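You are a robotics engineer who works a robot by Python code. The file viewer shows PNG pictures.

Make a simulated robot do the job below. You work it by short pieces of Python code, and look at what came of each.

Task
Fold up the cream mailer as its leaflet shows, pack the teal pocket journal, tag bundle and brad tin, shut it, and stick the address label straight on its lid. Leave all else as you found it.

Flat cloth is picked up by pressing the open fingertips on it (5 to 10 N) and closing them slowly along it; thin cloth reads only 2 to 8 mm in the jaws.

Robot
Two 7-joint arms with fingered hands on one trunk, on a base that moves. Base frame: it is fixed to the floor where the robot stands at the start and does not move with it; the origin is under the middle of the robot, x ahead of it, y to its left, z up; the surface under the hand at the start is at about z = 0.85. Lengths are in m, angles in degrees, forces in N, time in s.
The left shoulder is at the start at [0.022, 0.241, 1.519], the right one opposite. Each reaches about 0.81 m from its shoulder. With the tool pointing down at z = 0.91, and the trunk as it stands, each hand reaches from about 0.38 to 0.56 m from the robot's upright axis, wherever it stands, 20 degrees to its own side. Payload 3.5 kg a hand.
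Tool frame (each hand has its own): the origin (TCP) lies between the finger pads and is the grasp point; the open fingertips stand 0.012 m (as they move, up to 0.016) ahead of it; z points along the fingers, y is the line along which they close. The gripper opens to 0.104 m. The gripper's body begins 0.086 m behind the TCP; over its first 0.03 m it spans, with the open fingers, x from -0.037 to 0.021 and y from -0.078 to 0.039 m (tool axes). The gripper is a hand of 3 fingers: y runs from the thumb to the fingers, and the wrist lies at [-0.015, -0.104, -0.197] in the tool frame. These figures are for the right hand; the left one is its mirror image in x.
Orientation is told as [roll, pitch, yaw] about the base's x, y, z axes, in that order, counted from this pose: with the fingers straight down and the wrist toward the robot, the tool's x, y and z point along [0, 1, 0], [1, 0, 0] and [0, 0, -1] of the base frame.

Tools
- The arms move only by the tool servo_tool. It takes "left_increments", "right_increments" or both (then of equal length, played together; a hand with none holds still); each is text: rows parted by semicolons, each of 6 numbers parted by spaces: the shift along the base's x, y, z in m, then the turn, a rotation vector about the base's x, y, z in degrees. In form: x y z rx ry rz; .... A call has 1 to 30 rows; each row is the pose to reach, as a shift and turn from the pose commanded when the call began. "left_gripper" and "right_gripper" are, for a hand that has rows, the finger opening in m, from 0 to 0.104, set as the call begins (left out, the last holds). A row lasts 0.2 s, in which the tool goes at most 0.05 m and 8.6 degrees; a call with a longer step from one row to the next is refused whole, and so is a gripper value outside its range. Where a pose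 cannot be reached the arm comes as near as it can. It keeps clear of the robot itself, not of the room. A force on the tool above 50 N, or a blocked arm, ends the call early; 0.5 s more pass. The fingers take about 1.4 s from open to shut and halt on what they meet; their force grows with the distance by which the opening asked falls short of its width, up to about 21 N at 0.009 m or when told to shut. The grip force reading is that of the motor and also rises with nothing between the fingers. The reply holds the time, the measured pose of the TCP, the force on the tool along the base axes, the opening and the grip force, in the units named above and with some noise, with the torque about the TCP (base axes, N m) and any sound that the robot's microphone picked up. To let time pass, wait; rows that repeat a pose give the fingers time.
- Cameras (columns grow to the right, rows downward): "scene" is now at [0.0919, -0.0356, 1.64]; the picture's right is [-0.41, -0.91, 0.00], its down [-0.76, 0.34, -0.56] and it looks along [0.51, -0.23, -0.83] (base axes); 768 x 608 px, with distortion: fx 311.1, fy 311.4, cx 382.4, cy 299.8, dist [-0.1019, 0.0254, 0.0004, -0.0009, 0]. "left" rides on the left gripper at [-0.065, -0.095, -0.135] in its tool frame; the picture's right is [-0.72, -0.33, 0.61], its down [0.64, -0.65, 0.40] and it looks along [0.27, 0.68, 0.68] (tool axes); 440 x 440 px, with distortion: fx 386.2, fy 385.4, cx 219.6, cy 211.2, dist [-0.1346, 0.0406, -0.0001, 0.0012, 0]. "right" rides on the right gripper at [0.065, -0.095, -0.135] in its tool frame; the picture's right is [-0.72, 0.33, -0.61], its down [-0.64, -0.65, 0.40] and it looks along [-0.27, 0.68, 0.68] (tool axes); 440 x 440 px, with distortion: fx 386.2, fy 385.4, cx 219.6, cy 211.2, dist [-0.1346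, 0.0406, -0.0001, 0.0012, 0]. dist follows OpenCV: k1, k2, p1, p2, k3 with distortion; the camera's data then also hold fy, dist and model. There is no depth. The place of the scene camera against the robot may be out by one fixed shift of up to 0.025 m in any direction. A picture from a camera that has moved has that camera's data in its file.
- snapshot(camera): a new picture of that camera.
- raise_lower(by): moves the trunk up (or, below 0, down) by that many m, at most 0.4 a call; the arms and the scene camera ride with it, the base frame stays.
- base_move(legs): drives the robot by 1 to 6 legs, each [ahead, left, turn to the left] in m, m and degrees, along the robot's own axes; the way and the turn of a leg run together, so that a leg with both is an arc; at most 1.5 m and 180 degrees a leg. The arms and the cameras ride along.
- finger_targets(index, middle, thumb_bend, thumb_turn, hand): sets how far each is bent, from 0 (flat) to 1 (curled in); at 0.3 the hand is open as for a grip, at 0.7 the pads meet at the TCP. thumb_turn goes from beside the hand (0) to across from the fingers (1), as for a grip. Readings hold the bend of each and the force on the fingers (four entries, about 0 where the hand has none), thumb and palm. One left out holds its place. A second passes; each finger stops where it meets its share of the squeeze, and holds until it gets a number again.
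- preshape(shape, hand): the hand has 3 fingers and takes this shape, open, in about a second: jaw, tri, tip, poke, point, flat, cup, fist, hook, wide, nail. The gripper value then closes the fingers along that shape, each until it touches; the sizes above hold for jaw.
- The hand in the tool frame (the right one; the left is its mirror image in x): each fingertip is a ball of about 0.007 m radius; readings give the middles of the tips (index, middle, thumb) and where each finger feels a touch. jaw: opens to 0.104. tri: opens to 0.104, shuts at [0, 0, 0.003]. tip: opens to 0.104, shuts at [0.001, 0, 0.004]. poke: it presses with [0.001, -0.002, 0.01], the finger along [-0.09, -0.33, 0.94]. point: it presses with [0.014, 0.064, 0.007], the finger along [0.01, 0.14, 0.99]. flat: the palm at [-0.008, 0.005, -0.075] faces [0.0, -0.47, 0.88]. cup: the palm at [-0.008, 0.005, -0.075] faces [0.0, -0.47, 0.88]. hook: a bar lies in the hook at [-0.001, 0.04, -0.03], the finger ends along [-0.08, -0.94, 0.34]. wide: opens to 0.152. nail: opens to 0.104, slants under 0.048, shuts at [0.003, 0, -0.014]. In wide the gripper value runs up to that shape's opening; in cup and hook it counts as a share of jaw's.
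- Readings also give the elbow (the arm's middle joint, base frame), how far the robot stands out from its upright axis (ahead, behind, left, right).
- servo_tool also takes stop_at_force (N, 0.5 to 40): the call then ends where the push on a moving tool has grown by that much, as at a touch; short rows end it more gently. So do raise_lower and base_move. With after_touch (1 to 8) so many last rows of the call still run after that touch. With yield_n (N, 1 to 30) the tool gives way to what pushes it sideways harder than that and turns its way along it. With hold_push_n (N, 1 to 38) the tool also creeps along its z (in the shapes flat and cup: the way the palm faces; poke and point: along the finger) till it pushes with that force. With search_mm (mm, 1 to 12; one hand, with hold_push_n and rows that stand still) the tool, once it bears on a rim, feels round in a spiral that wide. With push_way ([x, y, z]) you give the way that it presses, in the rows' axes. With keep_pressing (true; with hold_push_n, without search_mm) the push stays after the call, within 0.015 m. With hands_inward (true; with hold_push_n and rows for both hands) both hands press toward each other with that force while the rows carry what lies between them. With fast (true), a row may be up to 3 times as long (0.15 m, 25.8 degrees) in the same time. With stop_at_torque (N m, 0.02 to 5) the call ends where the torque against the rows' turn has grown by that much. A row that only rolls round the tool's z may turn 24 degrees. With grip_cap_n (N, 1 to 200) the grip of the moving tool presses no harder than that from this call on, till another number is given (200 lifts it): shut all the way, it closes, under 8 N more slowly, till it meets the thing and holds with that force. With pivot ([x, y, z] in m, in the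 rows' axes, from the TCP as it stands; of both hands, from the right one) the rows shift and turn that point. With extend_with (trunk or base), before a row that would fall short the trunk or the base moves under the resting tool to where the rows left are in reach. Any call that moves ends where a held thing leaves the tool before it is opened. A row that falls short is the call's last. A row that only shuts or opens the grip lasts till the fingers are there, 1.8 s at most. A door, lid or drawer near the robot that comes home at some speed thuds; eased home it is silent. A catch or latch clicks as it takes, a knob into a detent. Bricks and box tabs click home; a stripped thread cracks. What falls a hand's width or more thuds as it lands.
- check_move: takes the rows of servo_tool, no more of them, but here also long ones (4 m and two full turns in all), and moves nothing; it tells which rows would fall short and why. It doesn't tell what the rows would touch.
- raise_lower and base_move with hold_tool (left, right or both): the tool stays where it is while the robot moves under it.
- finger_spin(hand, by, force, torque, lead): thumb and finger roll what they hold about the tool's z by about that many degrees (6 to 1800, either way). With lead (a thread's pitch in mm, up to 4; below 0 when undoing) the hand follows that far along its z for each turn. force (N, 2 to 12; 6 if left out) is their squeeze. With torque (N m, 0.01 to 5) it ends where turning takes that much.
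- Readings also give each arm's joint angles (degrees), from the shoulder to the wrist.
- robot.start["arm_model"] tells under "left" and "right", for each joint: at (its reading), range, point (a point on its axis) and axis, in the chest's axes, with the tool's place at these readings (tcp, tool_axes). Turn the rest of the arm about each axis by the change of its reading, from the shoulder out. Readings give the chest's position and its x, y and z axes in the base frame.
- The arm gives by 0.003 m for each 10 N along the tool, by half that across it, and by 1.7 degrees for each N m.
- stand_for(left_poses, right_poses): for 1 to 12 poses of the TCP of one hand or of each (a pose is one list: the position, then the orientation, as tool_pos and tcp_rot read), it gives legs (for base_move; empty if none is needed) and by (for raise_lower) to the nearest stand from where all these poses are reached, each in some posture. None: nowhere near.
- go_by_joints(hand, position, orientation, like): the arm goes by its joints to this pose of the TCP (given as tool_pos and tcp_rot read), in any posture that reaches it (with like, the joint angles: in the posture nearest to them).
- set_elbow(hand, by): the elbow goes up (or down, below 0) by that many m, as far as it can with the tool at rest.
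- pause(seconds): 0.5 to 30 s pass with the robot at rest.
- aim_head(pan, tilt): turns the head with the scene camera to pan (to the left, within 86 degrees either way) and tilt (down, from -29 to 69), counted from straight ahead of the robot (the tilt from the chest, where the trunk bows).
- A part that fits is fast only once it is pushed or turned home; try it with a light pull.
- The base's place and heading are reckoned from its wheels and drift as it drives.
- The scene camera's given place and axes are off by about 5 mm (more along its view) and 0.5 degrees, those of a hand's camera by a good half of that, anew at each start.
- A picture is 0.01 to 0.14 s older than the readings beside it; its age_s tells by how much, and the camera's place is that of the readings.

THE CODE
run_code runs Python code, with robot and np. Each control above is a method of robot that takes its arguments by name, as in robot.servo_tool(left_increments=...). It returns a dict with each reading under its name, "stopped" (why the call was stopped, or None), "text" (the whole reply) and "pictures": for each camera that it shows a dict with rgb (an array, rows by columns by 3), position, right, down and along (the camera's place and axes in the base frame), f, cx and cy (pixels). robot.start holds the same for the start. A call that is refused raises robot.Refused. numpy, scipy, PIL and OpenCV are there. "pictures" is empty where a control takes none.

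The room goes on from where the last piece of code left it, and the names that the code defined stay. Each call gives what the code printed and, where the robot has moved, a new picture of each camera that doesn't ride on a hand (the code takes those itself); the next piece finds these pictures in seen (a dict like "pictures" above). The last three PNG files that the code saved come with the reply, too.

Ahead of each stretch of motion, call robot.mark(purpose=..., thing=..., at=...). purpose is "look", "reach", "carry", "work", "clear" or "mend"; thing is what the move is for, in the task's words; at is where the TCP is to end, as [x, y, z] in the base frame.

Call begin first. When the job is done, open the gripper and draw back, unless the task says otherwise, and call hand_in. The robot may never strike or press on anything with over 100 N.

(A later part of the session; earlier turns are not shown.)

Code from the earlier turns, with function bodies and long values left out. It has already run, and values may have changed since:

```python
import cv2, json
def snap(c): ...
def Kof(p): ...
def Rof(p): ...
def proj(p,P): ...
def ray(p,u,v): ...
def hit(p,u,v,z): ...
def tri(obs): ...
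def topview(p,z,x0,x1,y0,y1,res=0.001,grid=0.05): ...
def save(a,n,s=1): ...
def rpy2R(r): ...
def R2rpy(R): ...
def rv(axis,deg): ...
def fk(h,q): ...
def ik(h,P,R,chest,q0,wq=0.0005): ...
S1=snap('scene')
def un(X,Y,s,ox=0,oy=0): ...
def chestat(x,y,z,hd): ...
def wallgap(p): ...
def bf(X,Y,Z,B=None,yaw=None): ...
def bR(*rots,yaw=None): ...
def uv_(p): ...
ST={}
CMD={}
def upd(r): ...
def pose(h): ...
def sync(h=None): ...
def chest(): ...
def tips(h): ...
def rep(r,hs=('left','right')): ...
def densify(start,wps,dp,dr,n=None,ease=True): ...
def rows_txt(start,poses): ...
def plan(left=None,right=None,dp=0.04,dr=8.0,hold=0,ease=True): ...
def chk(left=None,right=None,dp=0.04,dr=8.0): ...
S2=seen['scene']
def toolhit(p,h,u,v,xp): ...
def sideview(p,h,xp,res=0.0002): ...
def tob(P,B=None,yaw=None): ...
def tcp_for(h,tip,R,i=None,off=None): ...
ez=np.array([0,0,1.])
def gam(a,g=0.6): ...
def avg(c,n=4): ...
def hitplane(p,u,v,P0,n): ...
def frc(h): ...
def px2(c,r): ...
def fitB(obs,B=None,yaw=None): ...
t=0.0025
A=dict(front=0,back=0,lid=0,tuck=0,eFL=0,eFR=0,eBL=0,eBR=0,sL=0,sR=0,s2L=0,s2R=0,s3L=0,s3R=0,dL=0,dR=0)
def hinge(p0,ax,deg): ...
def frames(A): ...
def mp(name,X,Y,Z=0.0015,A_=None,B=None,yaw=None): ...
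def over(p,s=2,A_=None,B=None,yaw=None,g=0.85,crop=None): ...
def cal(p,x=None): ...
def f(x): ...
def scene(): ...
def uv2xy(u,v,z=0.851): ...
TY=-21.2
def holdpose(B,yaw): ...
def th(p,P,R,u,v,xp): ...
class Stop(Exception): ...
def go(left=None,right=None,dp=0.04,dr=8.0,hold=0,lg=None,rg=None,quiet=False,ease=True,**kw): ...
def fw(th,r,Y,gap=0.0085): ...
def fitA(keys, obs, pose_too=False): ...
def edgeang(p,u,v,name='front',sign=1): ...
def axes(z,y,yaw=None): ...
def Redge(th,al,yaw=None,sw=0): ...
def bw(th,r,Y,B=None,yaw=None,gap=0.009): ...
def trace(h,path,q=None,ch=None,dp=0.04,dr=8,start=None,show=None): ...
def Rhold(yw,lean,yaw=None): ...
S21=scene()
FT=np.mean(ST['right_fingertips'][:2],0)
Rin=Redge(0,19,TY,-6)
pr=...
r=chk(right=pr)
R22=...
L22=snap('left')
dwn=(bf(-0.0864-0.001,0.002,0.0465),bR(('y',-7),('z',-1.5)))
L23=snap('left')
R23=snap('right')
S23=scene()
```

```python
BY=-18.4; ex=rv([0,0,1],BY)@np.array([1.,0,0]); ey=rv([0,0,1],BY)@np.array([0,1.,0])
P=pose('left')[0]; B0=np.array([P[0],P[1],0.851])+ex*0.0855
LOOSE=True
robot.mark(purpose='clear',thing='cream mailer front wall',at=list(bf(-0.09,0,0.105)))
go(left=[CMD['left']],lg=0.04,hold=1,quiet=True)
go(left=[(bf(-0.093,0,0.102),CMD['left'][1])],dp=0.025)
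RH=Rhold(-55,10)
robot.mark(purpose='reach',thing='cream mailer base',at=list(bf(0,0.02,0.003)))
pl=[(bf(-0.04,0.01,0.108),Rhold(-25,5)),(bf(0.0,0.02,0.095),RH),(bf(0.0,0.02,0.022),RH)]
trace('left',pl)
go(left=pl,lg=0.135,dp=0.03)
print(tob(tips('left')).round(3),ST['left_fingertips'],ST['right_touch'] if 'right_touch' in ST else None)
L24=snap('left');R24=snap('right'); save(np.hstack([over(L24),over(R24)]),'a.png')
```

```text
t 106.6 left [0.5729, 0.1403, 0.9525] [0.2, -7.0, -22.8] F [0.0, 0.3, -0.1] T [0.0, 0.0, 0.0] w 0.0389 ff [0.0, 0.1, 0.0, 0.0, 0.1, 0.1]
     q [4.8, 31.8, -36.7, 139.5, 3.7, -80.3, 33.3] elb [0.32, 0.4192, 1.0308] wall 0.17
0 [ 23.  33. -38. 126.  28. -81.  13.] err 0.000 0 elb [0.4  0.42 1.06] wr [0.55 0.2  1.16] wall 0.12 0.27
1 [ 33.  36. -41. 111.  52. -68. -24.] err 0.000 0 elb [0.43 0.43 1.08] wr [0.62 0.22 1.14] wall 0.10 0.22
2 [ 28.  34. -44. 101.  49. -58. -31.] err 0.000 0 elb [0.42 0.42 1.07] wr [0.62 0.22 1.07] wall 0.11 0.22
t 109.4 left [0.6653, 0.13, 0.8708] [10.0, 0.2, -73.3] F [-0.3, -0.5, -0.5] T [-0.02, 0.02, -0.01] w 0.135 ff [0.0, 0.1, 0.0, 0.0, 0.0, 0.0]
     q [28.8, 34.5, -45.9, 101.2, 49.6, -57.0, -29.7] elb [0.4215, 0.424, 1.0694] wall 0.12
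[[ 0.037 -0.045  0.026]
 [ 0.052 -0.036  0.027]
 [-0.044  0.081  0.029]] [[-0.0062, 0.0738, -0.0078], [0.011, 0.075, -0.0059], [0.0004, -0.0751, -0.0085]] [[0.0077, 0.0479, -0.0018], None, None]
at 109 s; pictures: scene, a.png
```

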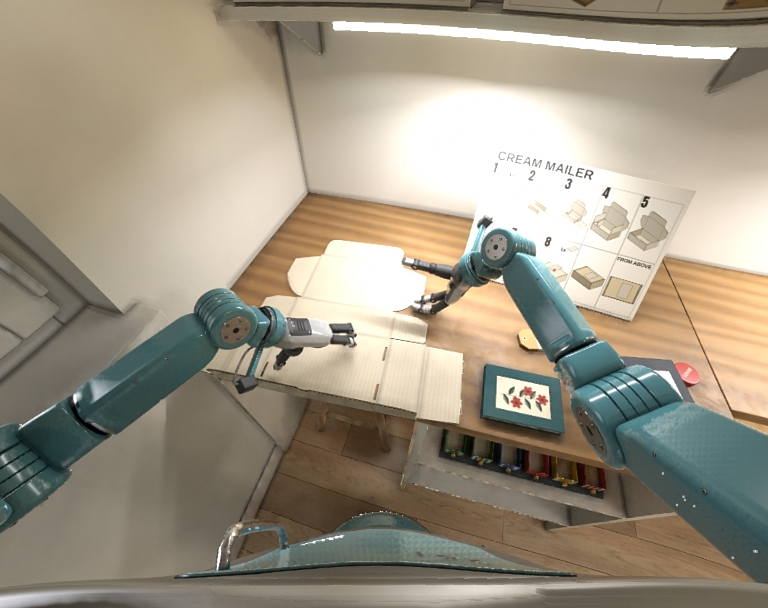

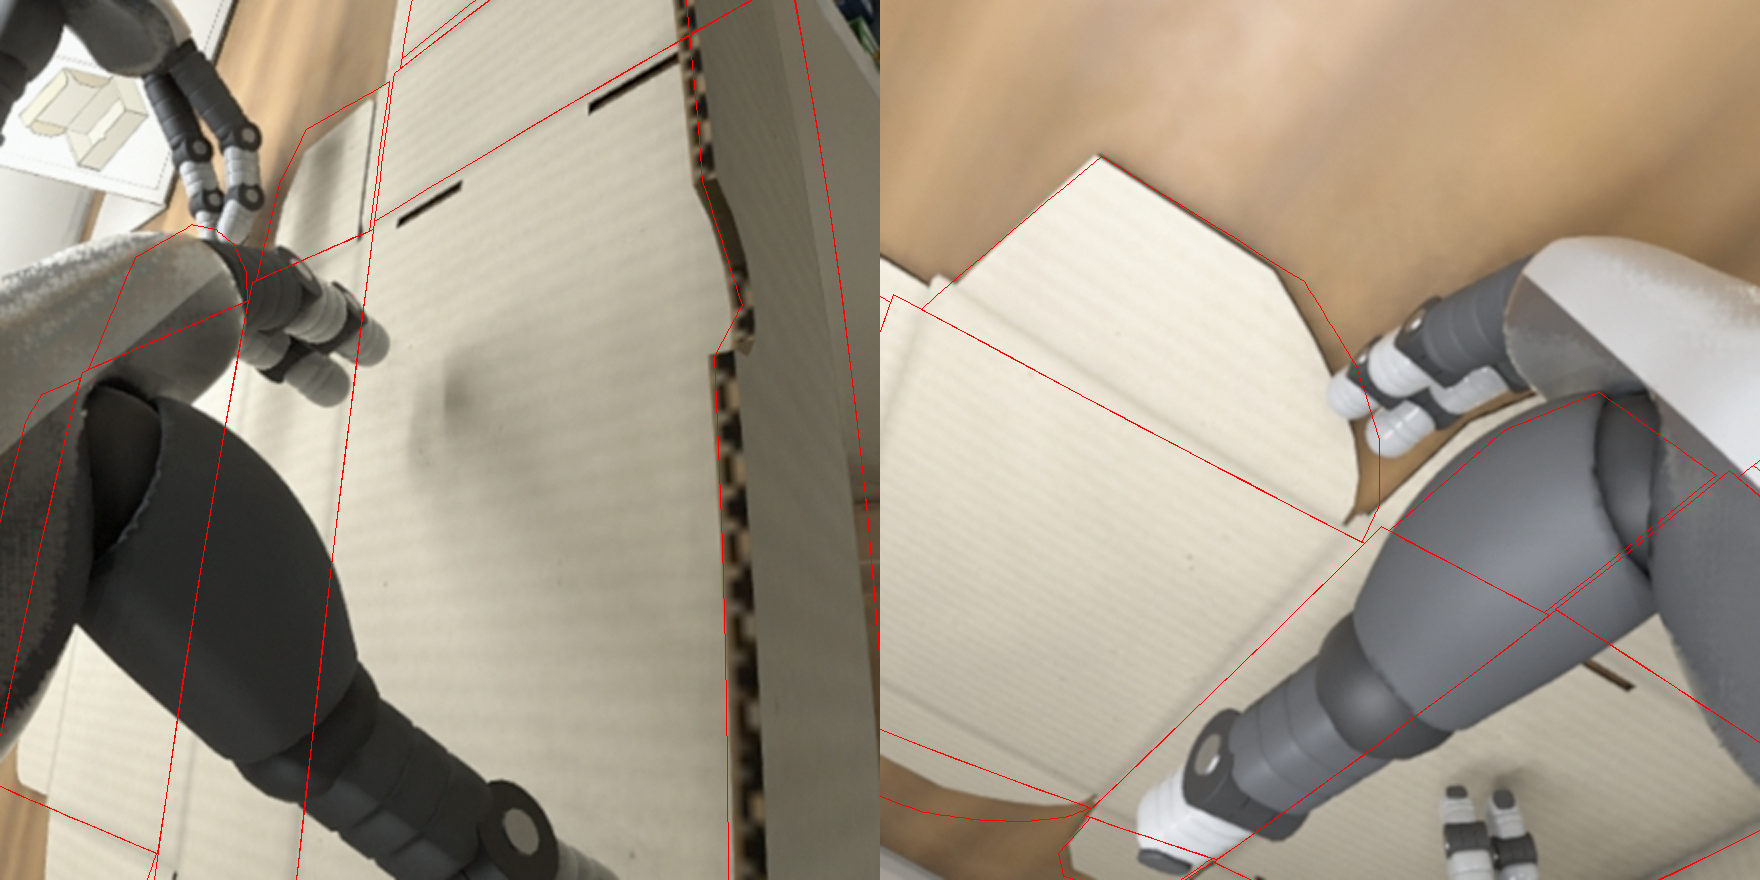

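```python
A['back']=0
Bn,Yn=fitB([(L24,(0.081,-0.120,t),(361/2,238/2)),(L24,(0.058,-0.1155,t),(398/2,223/2)),(L24,(0.026,-0.1155,t),(461/2,185/2)),(L24,(-0.027,-0.1155,t),(589/2,108/2))])
Bn2,Yn2=fitB([(R24,(0.309,-0.109,t),(55/2,277/2)),(R24,(0.154,-0.109,t),(466/2,522/2)),(R24,(0.154,0.109,t),(215/2,797/2)),(R24,(0.026,-0.1155,t),(752/2,687/2))])
B0=(Bn+Bn2)/2;BY=(Yn+Yn2)/2; ex=rv([0,0,1],BY)@np.array([1.,0,0]); ey=rv([0,0,1],BY)@np.array([0,1.,0])
S24=scene()
print([tob(uv2xy(0.518,v)).round(4) for v in (0.1,0.2,0.34,0.42,0.55)])
print(tob(tips('left')).round(3),tob(tips('right')).round(3))
im=over(S24,4)
for v in np.arange(-0.3,0.66,0.02):
    uv=(proj(S24,uv2xy(0.518,v))[0]+.5)*4; cv2.circle(im,(int(uv[0]),int(uv[1])),2,(0,255,0),-1)
save(im[840:1920,720:2400],'a.png')
```

```text
fit [  0.663   0.112 -17.339] res [-0.8 -0.3 -0.3  0.1 -0.4  0.1  0.9 -0.1]
fit [  0.6598   0.1135 -17.001 ] res [-3.2 -2.7 -0.2  4.3  0.1  0.1  3.2  1.3]
[array([-0.075 , -0.2398,  0.    ]), array([-0.0679, -0.1401,  0.    ]), array([-0.058 , -0.0005,  0.    ]), array([-0.0523,  0.0793,  0.    ]), array([-0.0431,  0.2089,  0.    ])]
[[ 0.034 -0.048  0.026]
 [ 0.049 -0.039  0.027]
 [-0.044  0.079  0.029]] [[ 0.183 -0.16   0.016]
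 [ 0.166 -0.155  0.014]
 [ 0.182 -0.125  0.129]]
at 109 s; pictures: a.png
```

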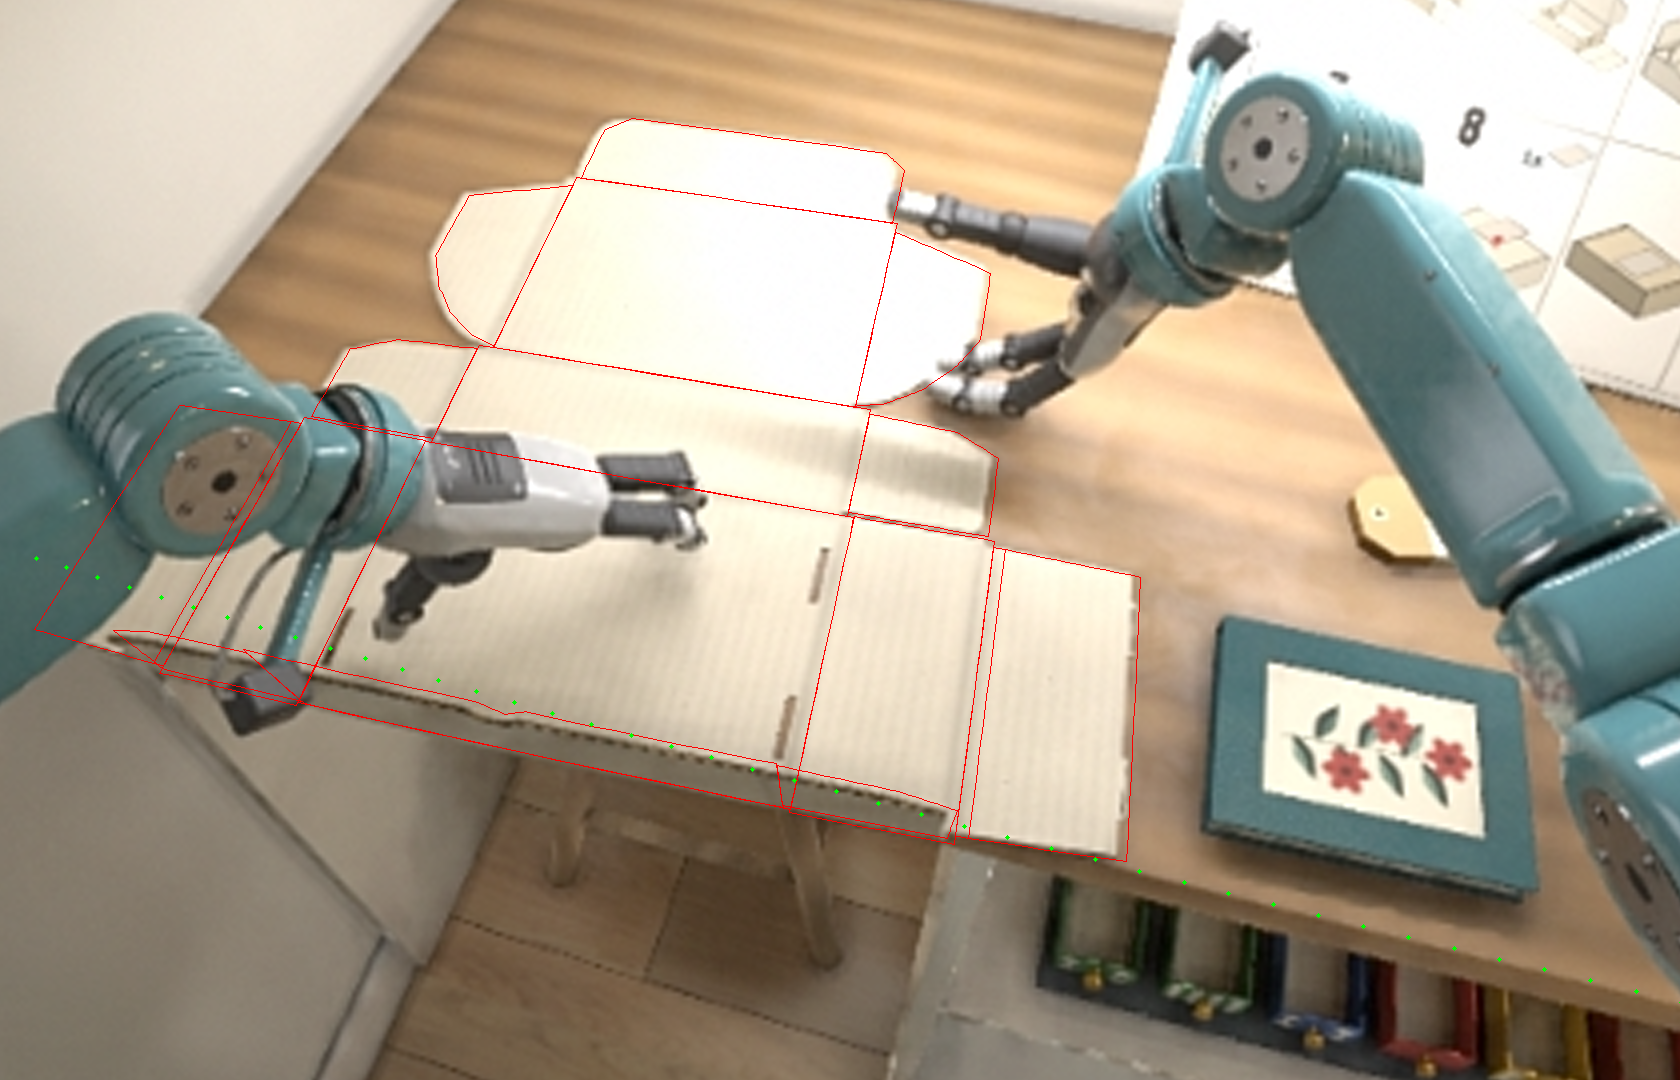

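```python
robot.mark(purpose='mend',thing='cream mailer lid and back wall',at=list(bf(-0.03,0.03,0.008)))
RS=CMD['left'][1]@rv([1,0,0],-7)
LT=np.array(ST['left_fingertips'])
P,_=tcp_for('left',bf(-0.0705,0.085,0.0135),RS,2); print(tob(P+LT@RS.T).round(3))
if tob(P+LT@RS.T)[0,2]<0.0135:
    RS=CMD['left'][1]@rv([1,0,0],7); P,_=tcp_for('left',bf(-0.0705,0.085,0.0135),RS,2); print(tob(P+LT@RS.T).round(3))
Rin=Redge(0,13,None,0)
go(left=[(P,RS)],right=[tcp_for('right',bf(0.179,-0.18,0.016),Redge(0,15,None,-4),off=FT),tcp_for('right',bf(0.18,-0.183,0.0115),Rin,off=FT)],dp=0.012,dr=4)
r=go(left=[(P-ez*0.0095,RS)],dp=0.002,ease=False,hold=2)
print(tob(tips('left')).round(4),tob(tips('right')).round(4))
L25=snap('left');R25=snap('right'); save(np.hstack([over(L25),over(R25)]),'a.png')
```

```text
[[ 0.004 -0.043  0.03 ]
 [ 0.019 -0.035  0.031]
 [-0.07   0.085  0.013]]
t 110.7 left [0.642, 0.1414, 0.8646] [10.1, -6.9, -74.9] F [0.0, -1.4, -0.7] T [-0.02, -0.01, -0.02] w 0.135 ff [0.1, 0.0, 0.1, 0.1, 0.0, 0.0]
     q [21.6, 40.5, -43.7, 104.8, 56.6, -46.5, -36.3] elb [0.3842, 0.4516, 1.0734] wall 0.11
t 110.7 right [0.7844, -0.1072, 0.9199] [0.5, 77.4, -106.8] F [0.1, 0.2, 0.0] T [-0.02, 0.0, -0.01] w 0.1006 ff [0.0, 0.1, 0.0, 0.1, 0.0, 0.0]
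     q [44.0, 12.2, -20.4, 54.5, 60.3, -77.2, 106.8] elb [0.4415, -0.2752, 1.0842] 
   left_mean force [-0.82, -0.39, 8.23]
   left_touch [None, None, [-0.0011, -0.0759, -0.0026]]
   right_mean force [-0.06, -0.33, 0.33]
t 112.2 left [0.6411, 0.143, 0.858] [10.2, -5.9, -74.8] F [-1.2, -1.1, 8.4] T [0.59, 0.19, 0.07] w 0.1355 ff [0.0, 0.0, 0.0, 0.0, 8.3, 0.1]
     q [21.8, 39.9, -44.2, 103.7, 55.6, -46.6, -36.3] elb [0.3898, 0.4505, 1.0701] wall 0.11
[[ 0.0043 -0.0425  0.0211]
 [ 0.0194 -0.0342  0.0224]
 [-0.0705  0.0869  0.0073]] [[ 0.1885 -0.1854  0.0116]
 [ 0.1714 -0.1831  0.0103]
 [ 0.1821 -0.1586  0.1272]]
at 112 s; pictures: scene, a.png
```

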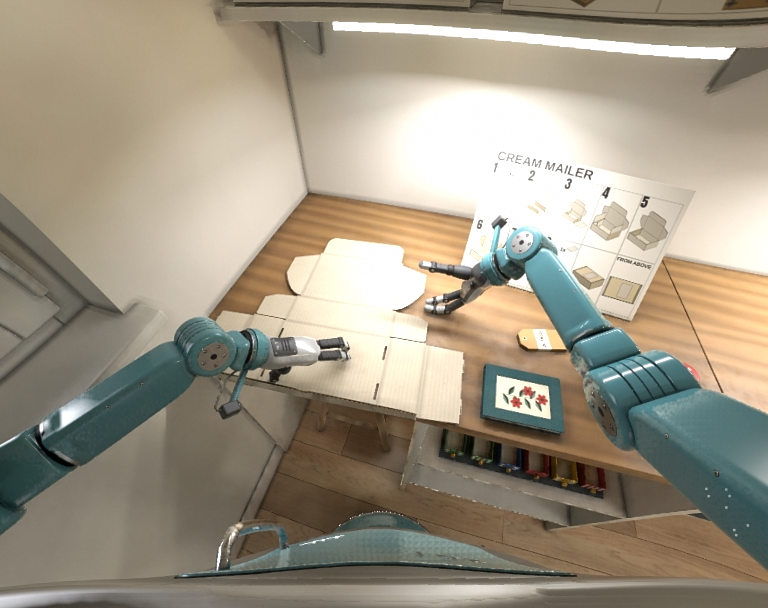

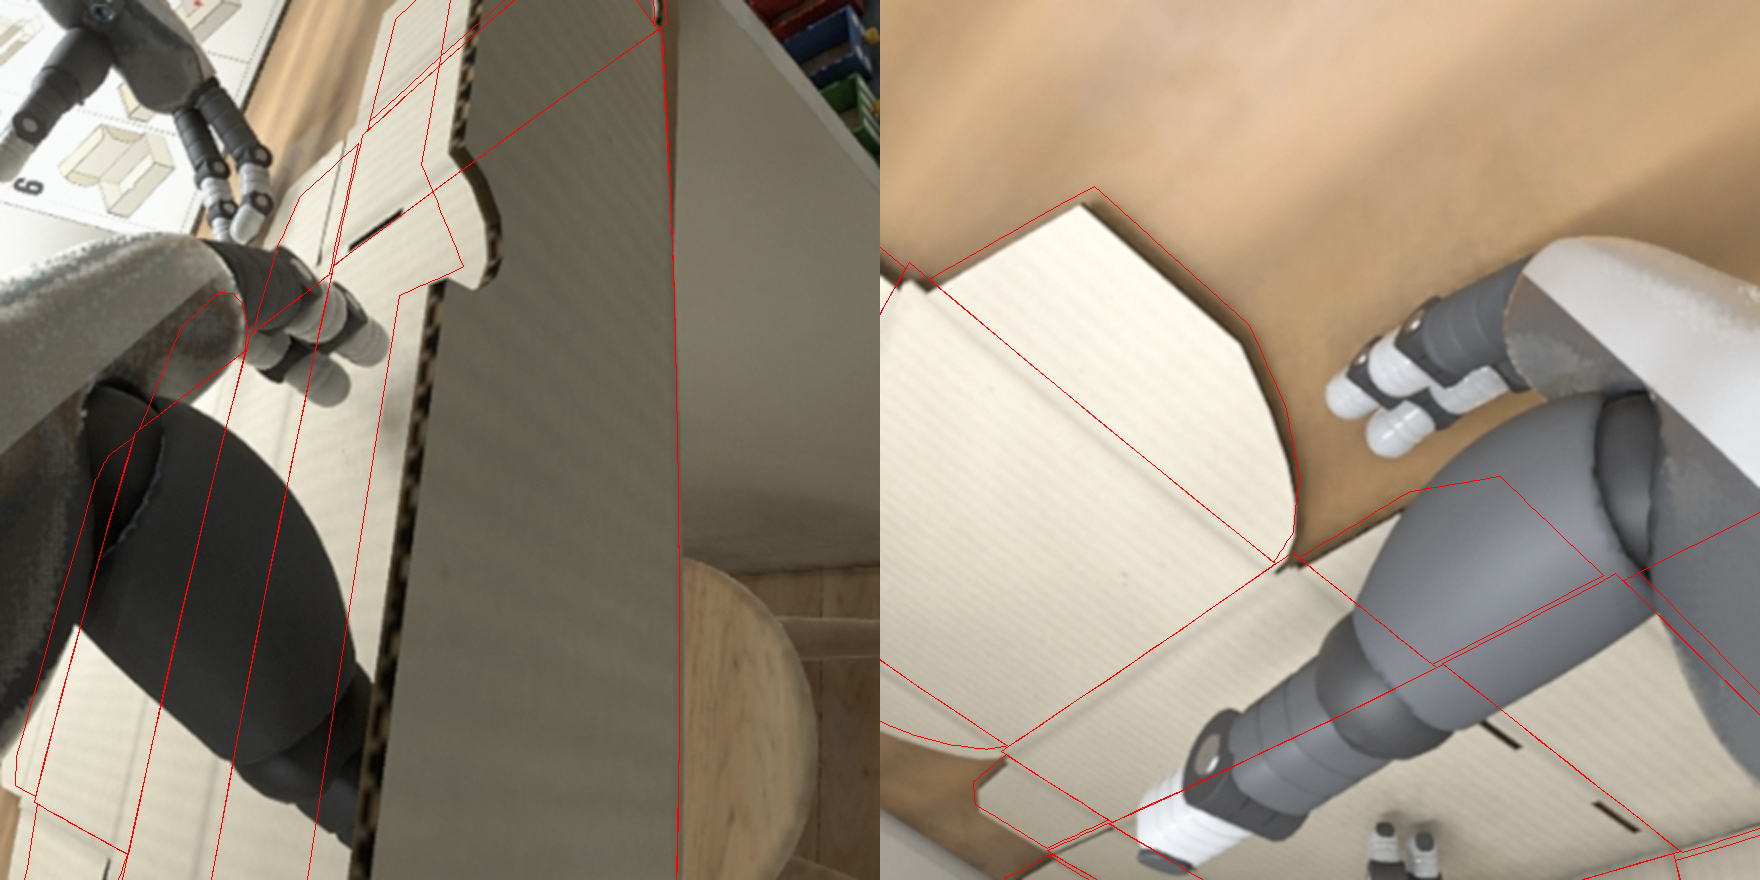

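```python
r=go(left=[(CMD['left'][0]-ez*0.005,RS)],dp=0.002,ease=False,hold=1)
print(tob(tips('left')).round(4))
L26=snap('left');R26=snap('right');S26=scene(); save(np.hstack([over(L26),over(R26)]),'a.png')
save(np.hstack([S1['rgb'][240:480,0:200],S2['rgb'][340:580,0:200],S21['rgb'][220:460,0:200]]),'b.png',3)
```

```text
!! left off by 0.0059
   left_touch [None, [0.0075, 0.0794, 0.0011], [-0.0002, -0.0766, -0.0027]]
t 113.2 left [0.642, 0.1417, 0.8562] [10.3, -5.6, -74.7] F [-1.2, -0.1, 12.4] T [0.82, 0.23, 0.07] w 0.1354 ff [0.0, 0.7, 0.0, 0.0, 12.0, 0.0]
     q [21.7, 39.6, -44.3, 103.4, 55.1, -46.6, -36.2] elb [0.3908, 0.4459, 1.0722] wall 0.11
[[ 0.0057 -0.0435  0.0189]
 [ 0.0208 -0.0351  0.0203]
 [-0.0694  0.0859  0.0059]]
at 113 s; pictures: scene, a.png, b.png
```

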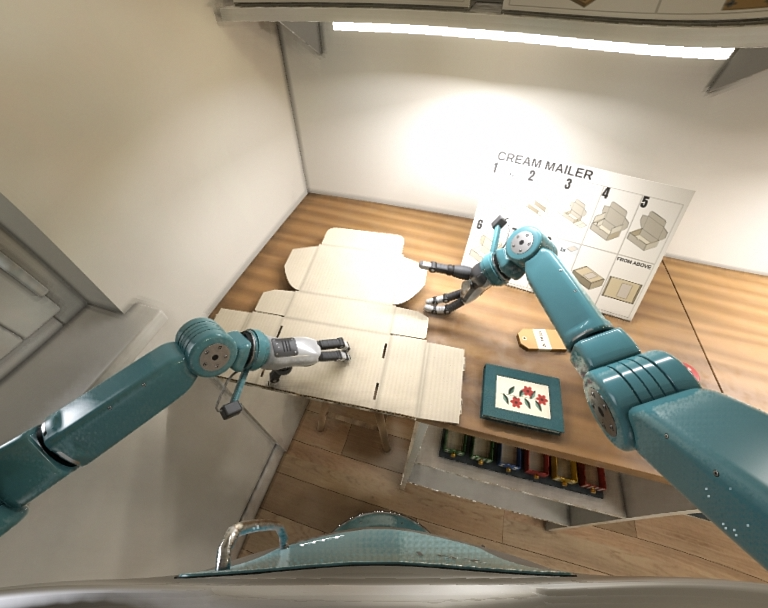

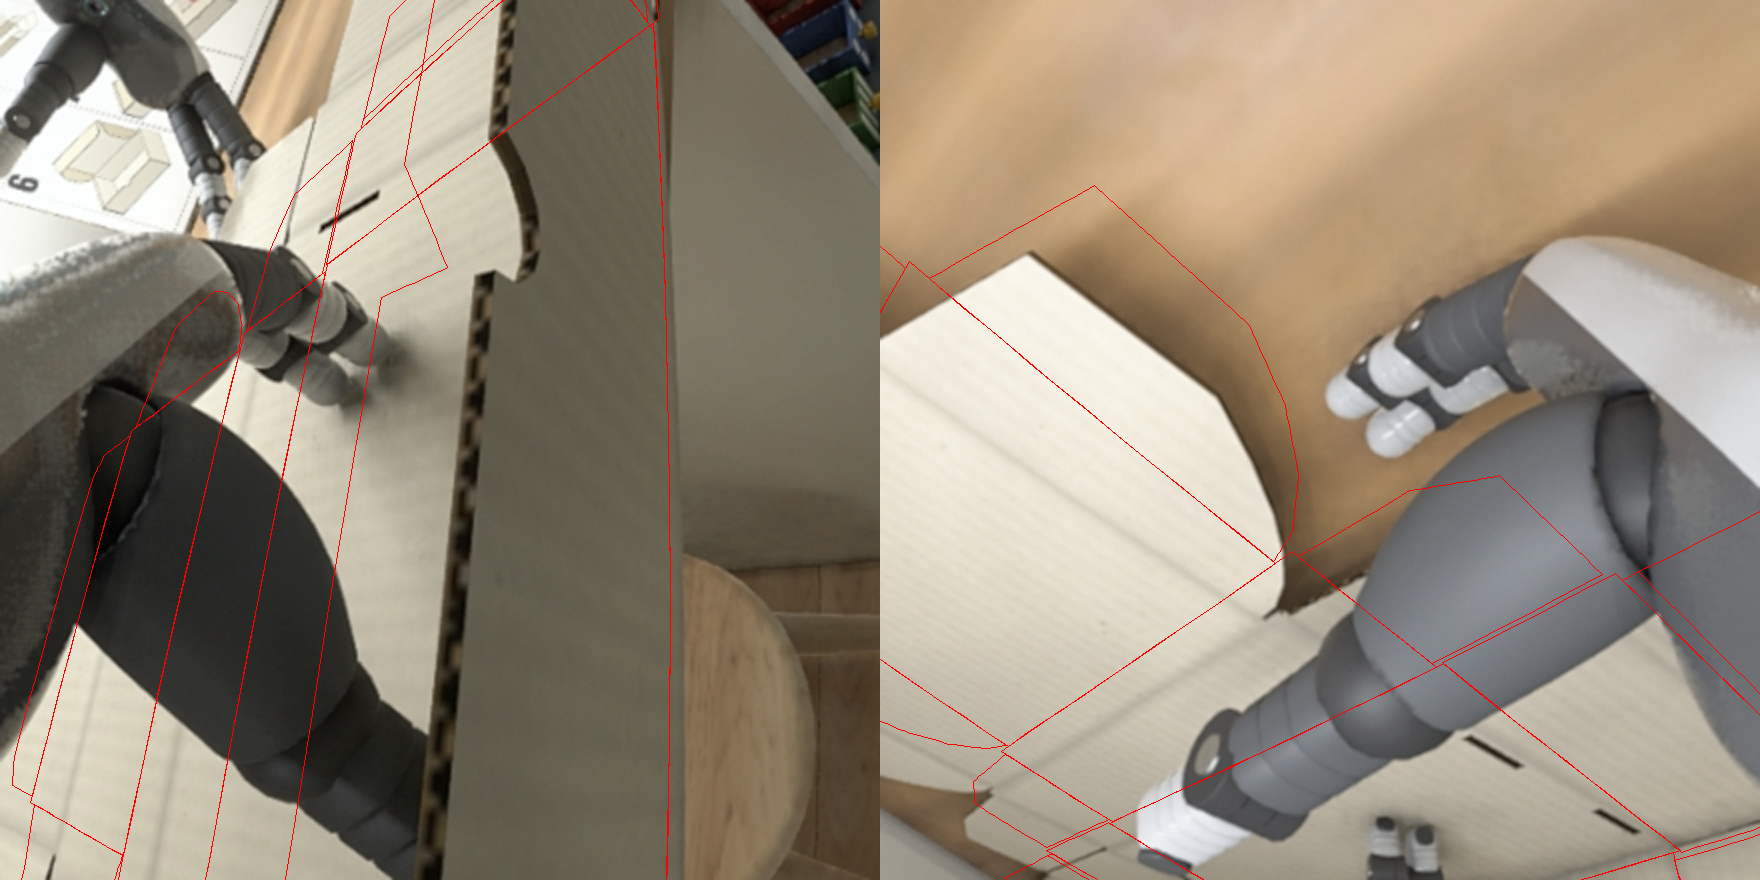

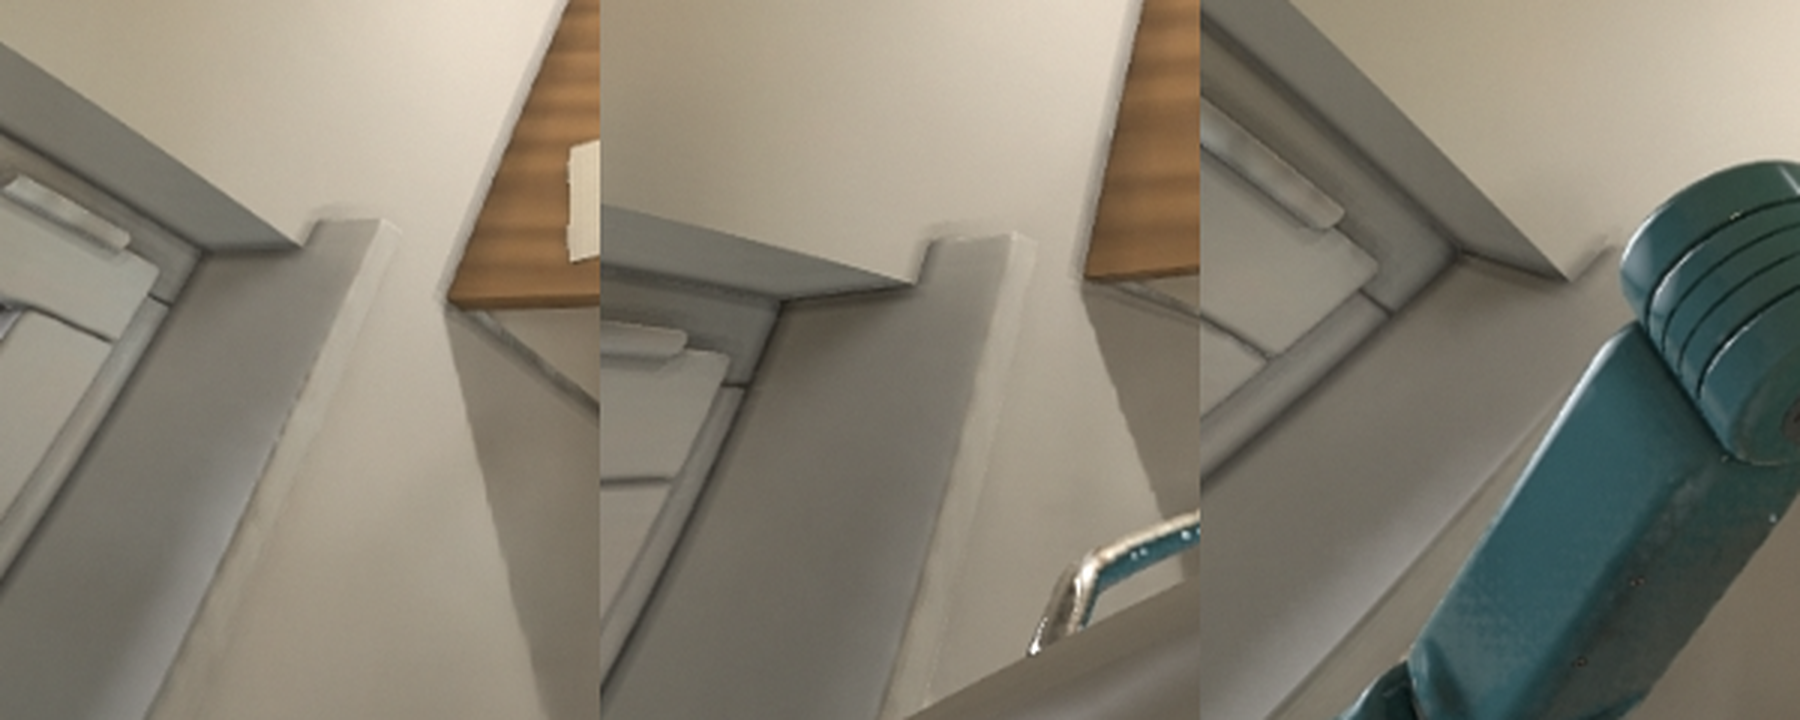

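```python
for n,obs in [('sill corner',[(cal(S1),382/3,240+219/3),(cal(S2),(1013-600)/3,340+234/3),(S26,159,309)]),('reveal',[(cal(S1),303/3,240+247/3),(cal(S2),(915-600)/3,340+285/3),(S21,(1567-1200)/3,220+280/3)])]:
    X,e=tri(obs); print(n,uv_(X),X[2].round(3),np.round(e,3))
for n,(u,v),Y in [('notch',(386,617),-0.109),('dust1',(338,398),-0.1735),('dust2',(149,253),-0.1735)]:
    print(n,tob(hitplane(R26,u/2,v/2,bf(0,Y,0),ey)).round(4))
```

```text
sill corner [0.504 0.596] 1.015 [0.003 0.    0.003]
reveal [0.477 0.65 ] 1.018 [0.003 0.001 0.002]
notch [ 0.1506 -0.109   0.0248]
dust1 [ 0.2171 -0.1735  0.0385]
dust2 [ 0.2724 -0.1735  0.044 ]
at 113 s; pictures: none, as the robot has not moved
```

```python
def wallgap(p):
    u,v=uv_(p); d=0.652-v
    if u<0.55: d=min(d,np.hypot(max(0,0.596-v),max(0,p[2]-1.015,0.98-p[2])))
    return d
def trace(h,path,q=None,ch=None,dp=0.04,dr=8,start=None):
    q=np.array(ST[h+'_joint angles']) if q is None else q; ch=ch or chest(); cur=start or CMD[h]
    for k,w in enumerate(path):
        for P,R in densify(cur,[w],dp,dr,None,False)[0]: q,e,er,pts=ik(h,P,R,ch,q)
        cur=w; print(k,q.round(),'err %.3f %.0f'%(e,er),'elb',pts[3].round(2),'wr',pts[5].round(2),('wall %.3f %.3f'%(wallgap(pts[3]),wallgap(pts[5]))) if h=='left' else '')
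    return q
robot.mark(purpose='reach',thing='cream mailer lid and back wall',at=list(tcp_for('right',bf(0.18,-0.108,0.011),Rin,off=FT)[0]))
r=go(right=[tcp_for('right',bf(0.18,-0.108,0.011),Redge(0,11,None,0),off=FT)],dp=0.012)
R27=snap('right'); save(over(R27),'a.png'); print(tob(tips('right')).round(3))
RH=Rhold(-52,10)
trace('left',[(bf(-0.025,0.03,0.018),RS),(bf(0.005,0.015,0.008),RH)])
```

```text
left_touch [None, [0.0076, 0.0766, 0.0021], [0.0003, -0.0754, -0.0028]]
   right_touch [[0.0103, 0.0374, -0.0401], [-0.0101, 0.073, -0.0108], None]
t 116.0 right [0.8084, -0.037, 0.9184] [-0.5, 78.9, -107.8] F [-0.5, -1.0, 1.2] T [-0.03, 0.11, -0.05] w 0.1002 ff [1.2, 1.8, 0.0, 0.1, 0.1, 0.0]
     q [49.5, 2.9, -22.1, 42.8, 57.6, -70.9, 106.4] elb [0.4658, -0.2283, 1.1054] 
[[ 0.191 -0.107  0.012]
 [ 0.174 -0.107  0.009]
 [ 0.185 -0.086  0.126]]
0 [ 22.  41. -43. 104.  59. -47. -37.] err 0.000 0 elb [0.39 0.46 1.08] wr [0.59 0.27 1.05] wall 0.069 0.138
1 [ 28.  32. -45.  99.  45. -56. -26.] err 0.000 0 elb [0.42 0.41 1.06] wr [0.62 0.22 1.06] wall 0.078 0.177
at 116 s; pictures: scene, a.png
```

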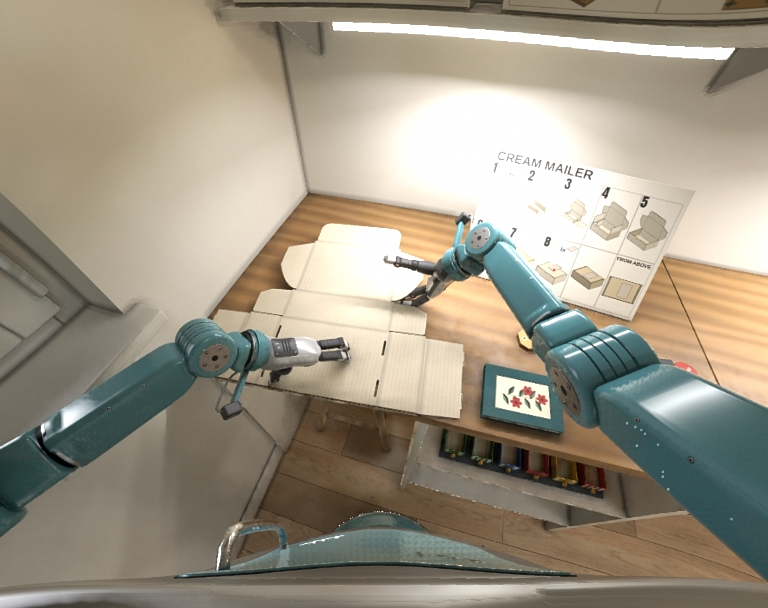

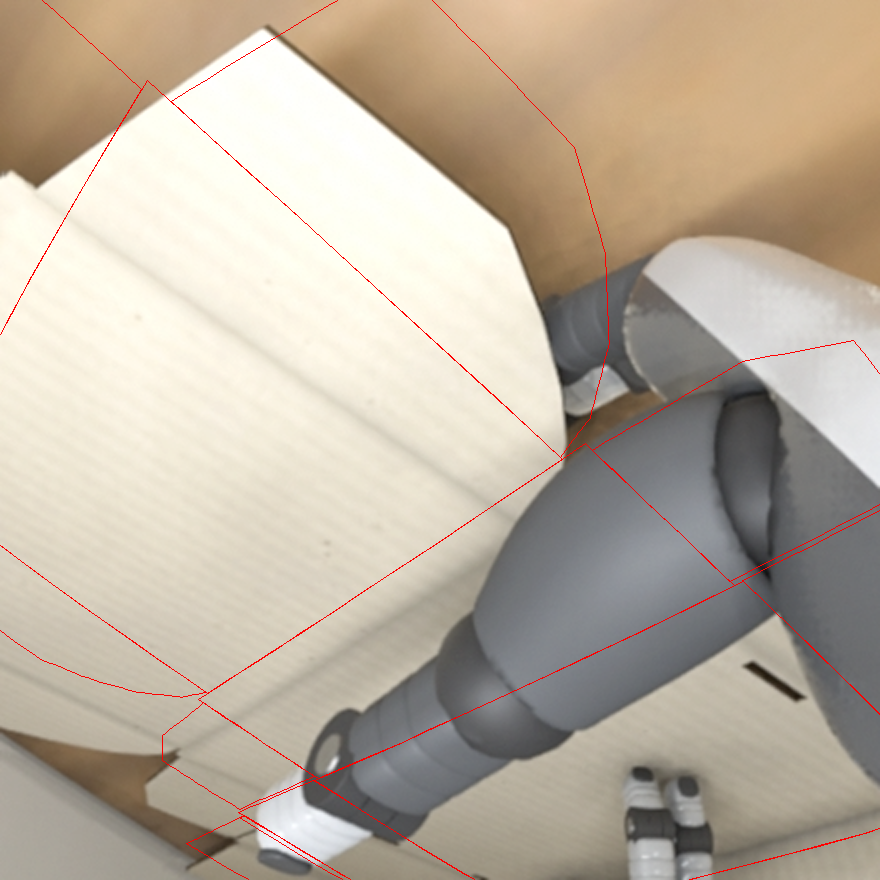

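```python
LT=np.array(ST['left_fingertips'])
best=None
for d in np.arange(0,16,0.25):
    for sg in(1,-1):
        R=RS@rv([1,0,0],sg*d); P,_=tcp_for('left',bf(-0.068,0.086,0.0105),R,2); z=tob(P+LT@R.T)[:2,2].mean()
        if best is None or abs(z-0.0005)<best[0]: best=(abs(z-0.0005),sg*d,P,R)
print(best[:2]); trace('left',[(best[2],best[3])])
robot.mark(purpose='work',thing='cream mailer base',at=list(best[2]))
r=go(left=[(best[2],best[3])],right=[(CMD['right'][0]+ez*0.003,CMD['right'][1])],dp=0.003,dr=1.5,hold=2)
print(tob(tips('left')).round(4),tob(tips('right')).round(4))
L28=snap('left');R28=snap('right'); save(np.hstack([over(L28),over(R28)]),'a.png')
```

```text
(np.float64(0.0003019427576174678), np.float64(10.75))
0 [ 26.  35. -47. 102.  46. -58. -28.] err 0.000 0 elb [0.41 0.43 1.06] wr [0.6  0.22 1.05] wall 0.072 0.174
!! left off by 0.0061
   left_mean force [-3.19, 2.21, 12.29]
   left_touch [[-0.0082, 0.0785, -0.0009], [0.0075, 0.0791, 0.0016], None]
   right_mean force [1.14, -0.07, -2.42]
   right_touch [[0.008, 0.0363, -0.0351], None, None]
t 118.4 left [0.6445, 0.1404, 0.8544] [10.0, 1.8, -73.0] F [-3.5, 2.2, 12.9] T [-0.93, -0.28, -0.26] w 0.1356 ff [3.8, 8.9, 0.0, 0.0, 0.1, 0.1]
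     q [25.4, 36.1, -46.2, 103.3, 46.9, -56.3, -28.4] elb [0.4071, 0.4309, 1.0698] wall 0.07
t 118.4 right [0.8062, -0.0374, 0.9224] [0.3, 79.0, -107.1] F [1.2, -0.5, -2.3] T [0.03, -0.03, 0.04] w 0.1001 ff [2.8, 0.0, 0.1, 0.1, 0.0, 0.1]
     q [49.0, 3.3, -22.0, 44.5, 57.6, -71.4, 107.0] elb [0.4657, -0.2275, 1.1029] 
[[ 0.0111 -0.0439  0.0077]
 [ 0.0256 -0.0356  0.0102]
 [-0.0674  0.0824  0.0149]] [[ 0.189  -0.1049  0.0243]
 [ 0.1717 -0.108   0.0125]
 [ 0.1826 -0.0871  0.1302]]
at 119 s; pictures: scene, a.png
```

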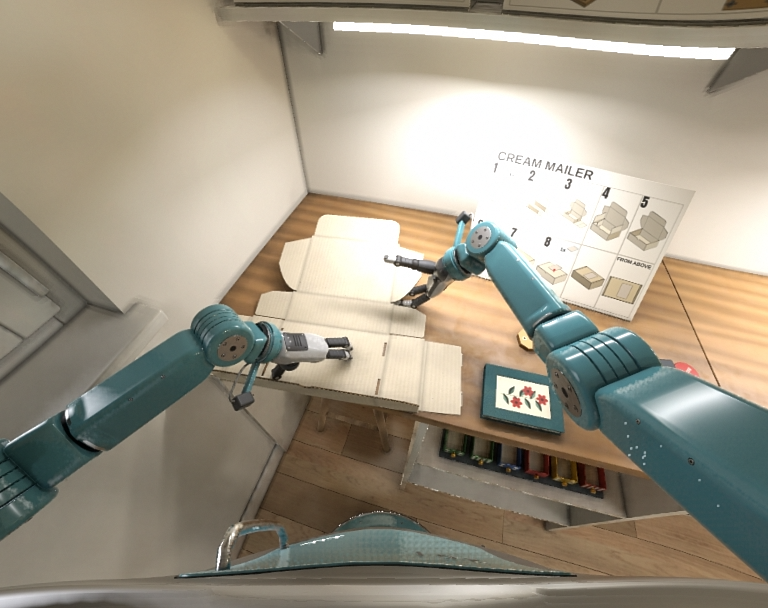

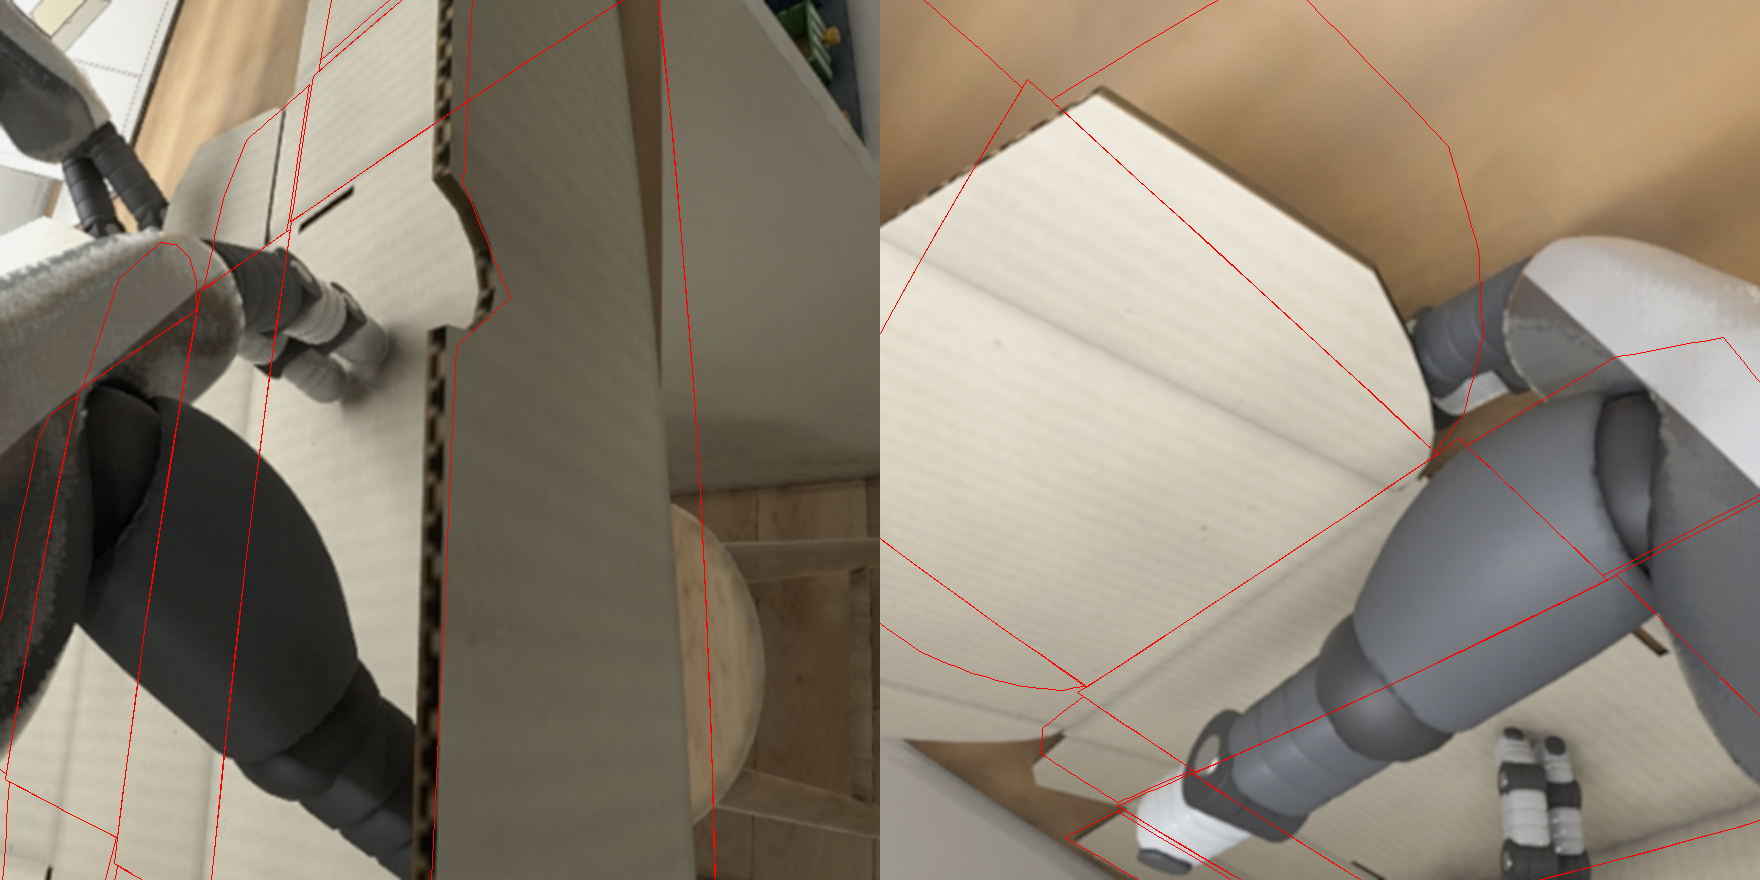

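```python
S28=scene(); A['back']=12;A['dR']=12
save(S28['rgb'][200:440,240:500],'a.png',6)
a,Bn,Yn=fitA(['back'],[(L28,'base',(0.081,-0.120,t),(268/2,240/2)),(L28,'base',(0.058,-0.1155,t),(300/2,228/2)),(L28,'base',(0.026,-0.1155,t),(353/2,190/2)),(R28,'back',(0.154,0.109,t),(186/2,733/2)),(R28,'back',(0.154,-0.109,t),(522/2,492/2)),(R28,'base',(0.026,-0.1155,t),(787/2,654/2))],True)
```

```text
fit {'back': np.float64(16.9552), 'x': np.float64(0.6678), 'y': np.float64(0.1103), 'yaw': np.float64(-14.8524)} res [ 1.   0.4  1.1 -1.1  1.4 -1.5 -2.2 -1.  -2.9  0.8  1.7 -0.1]
at 119 s; pictures: a.png
```

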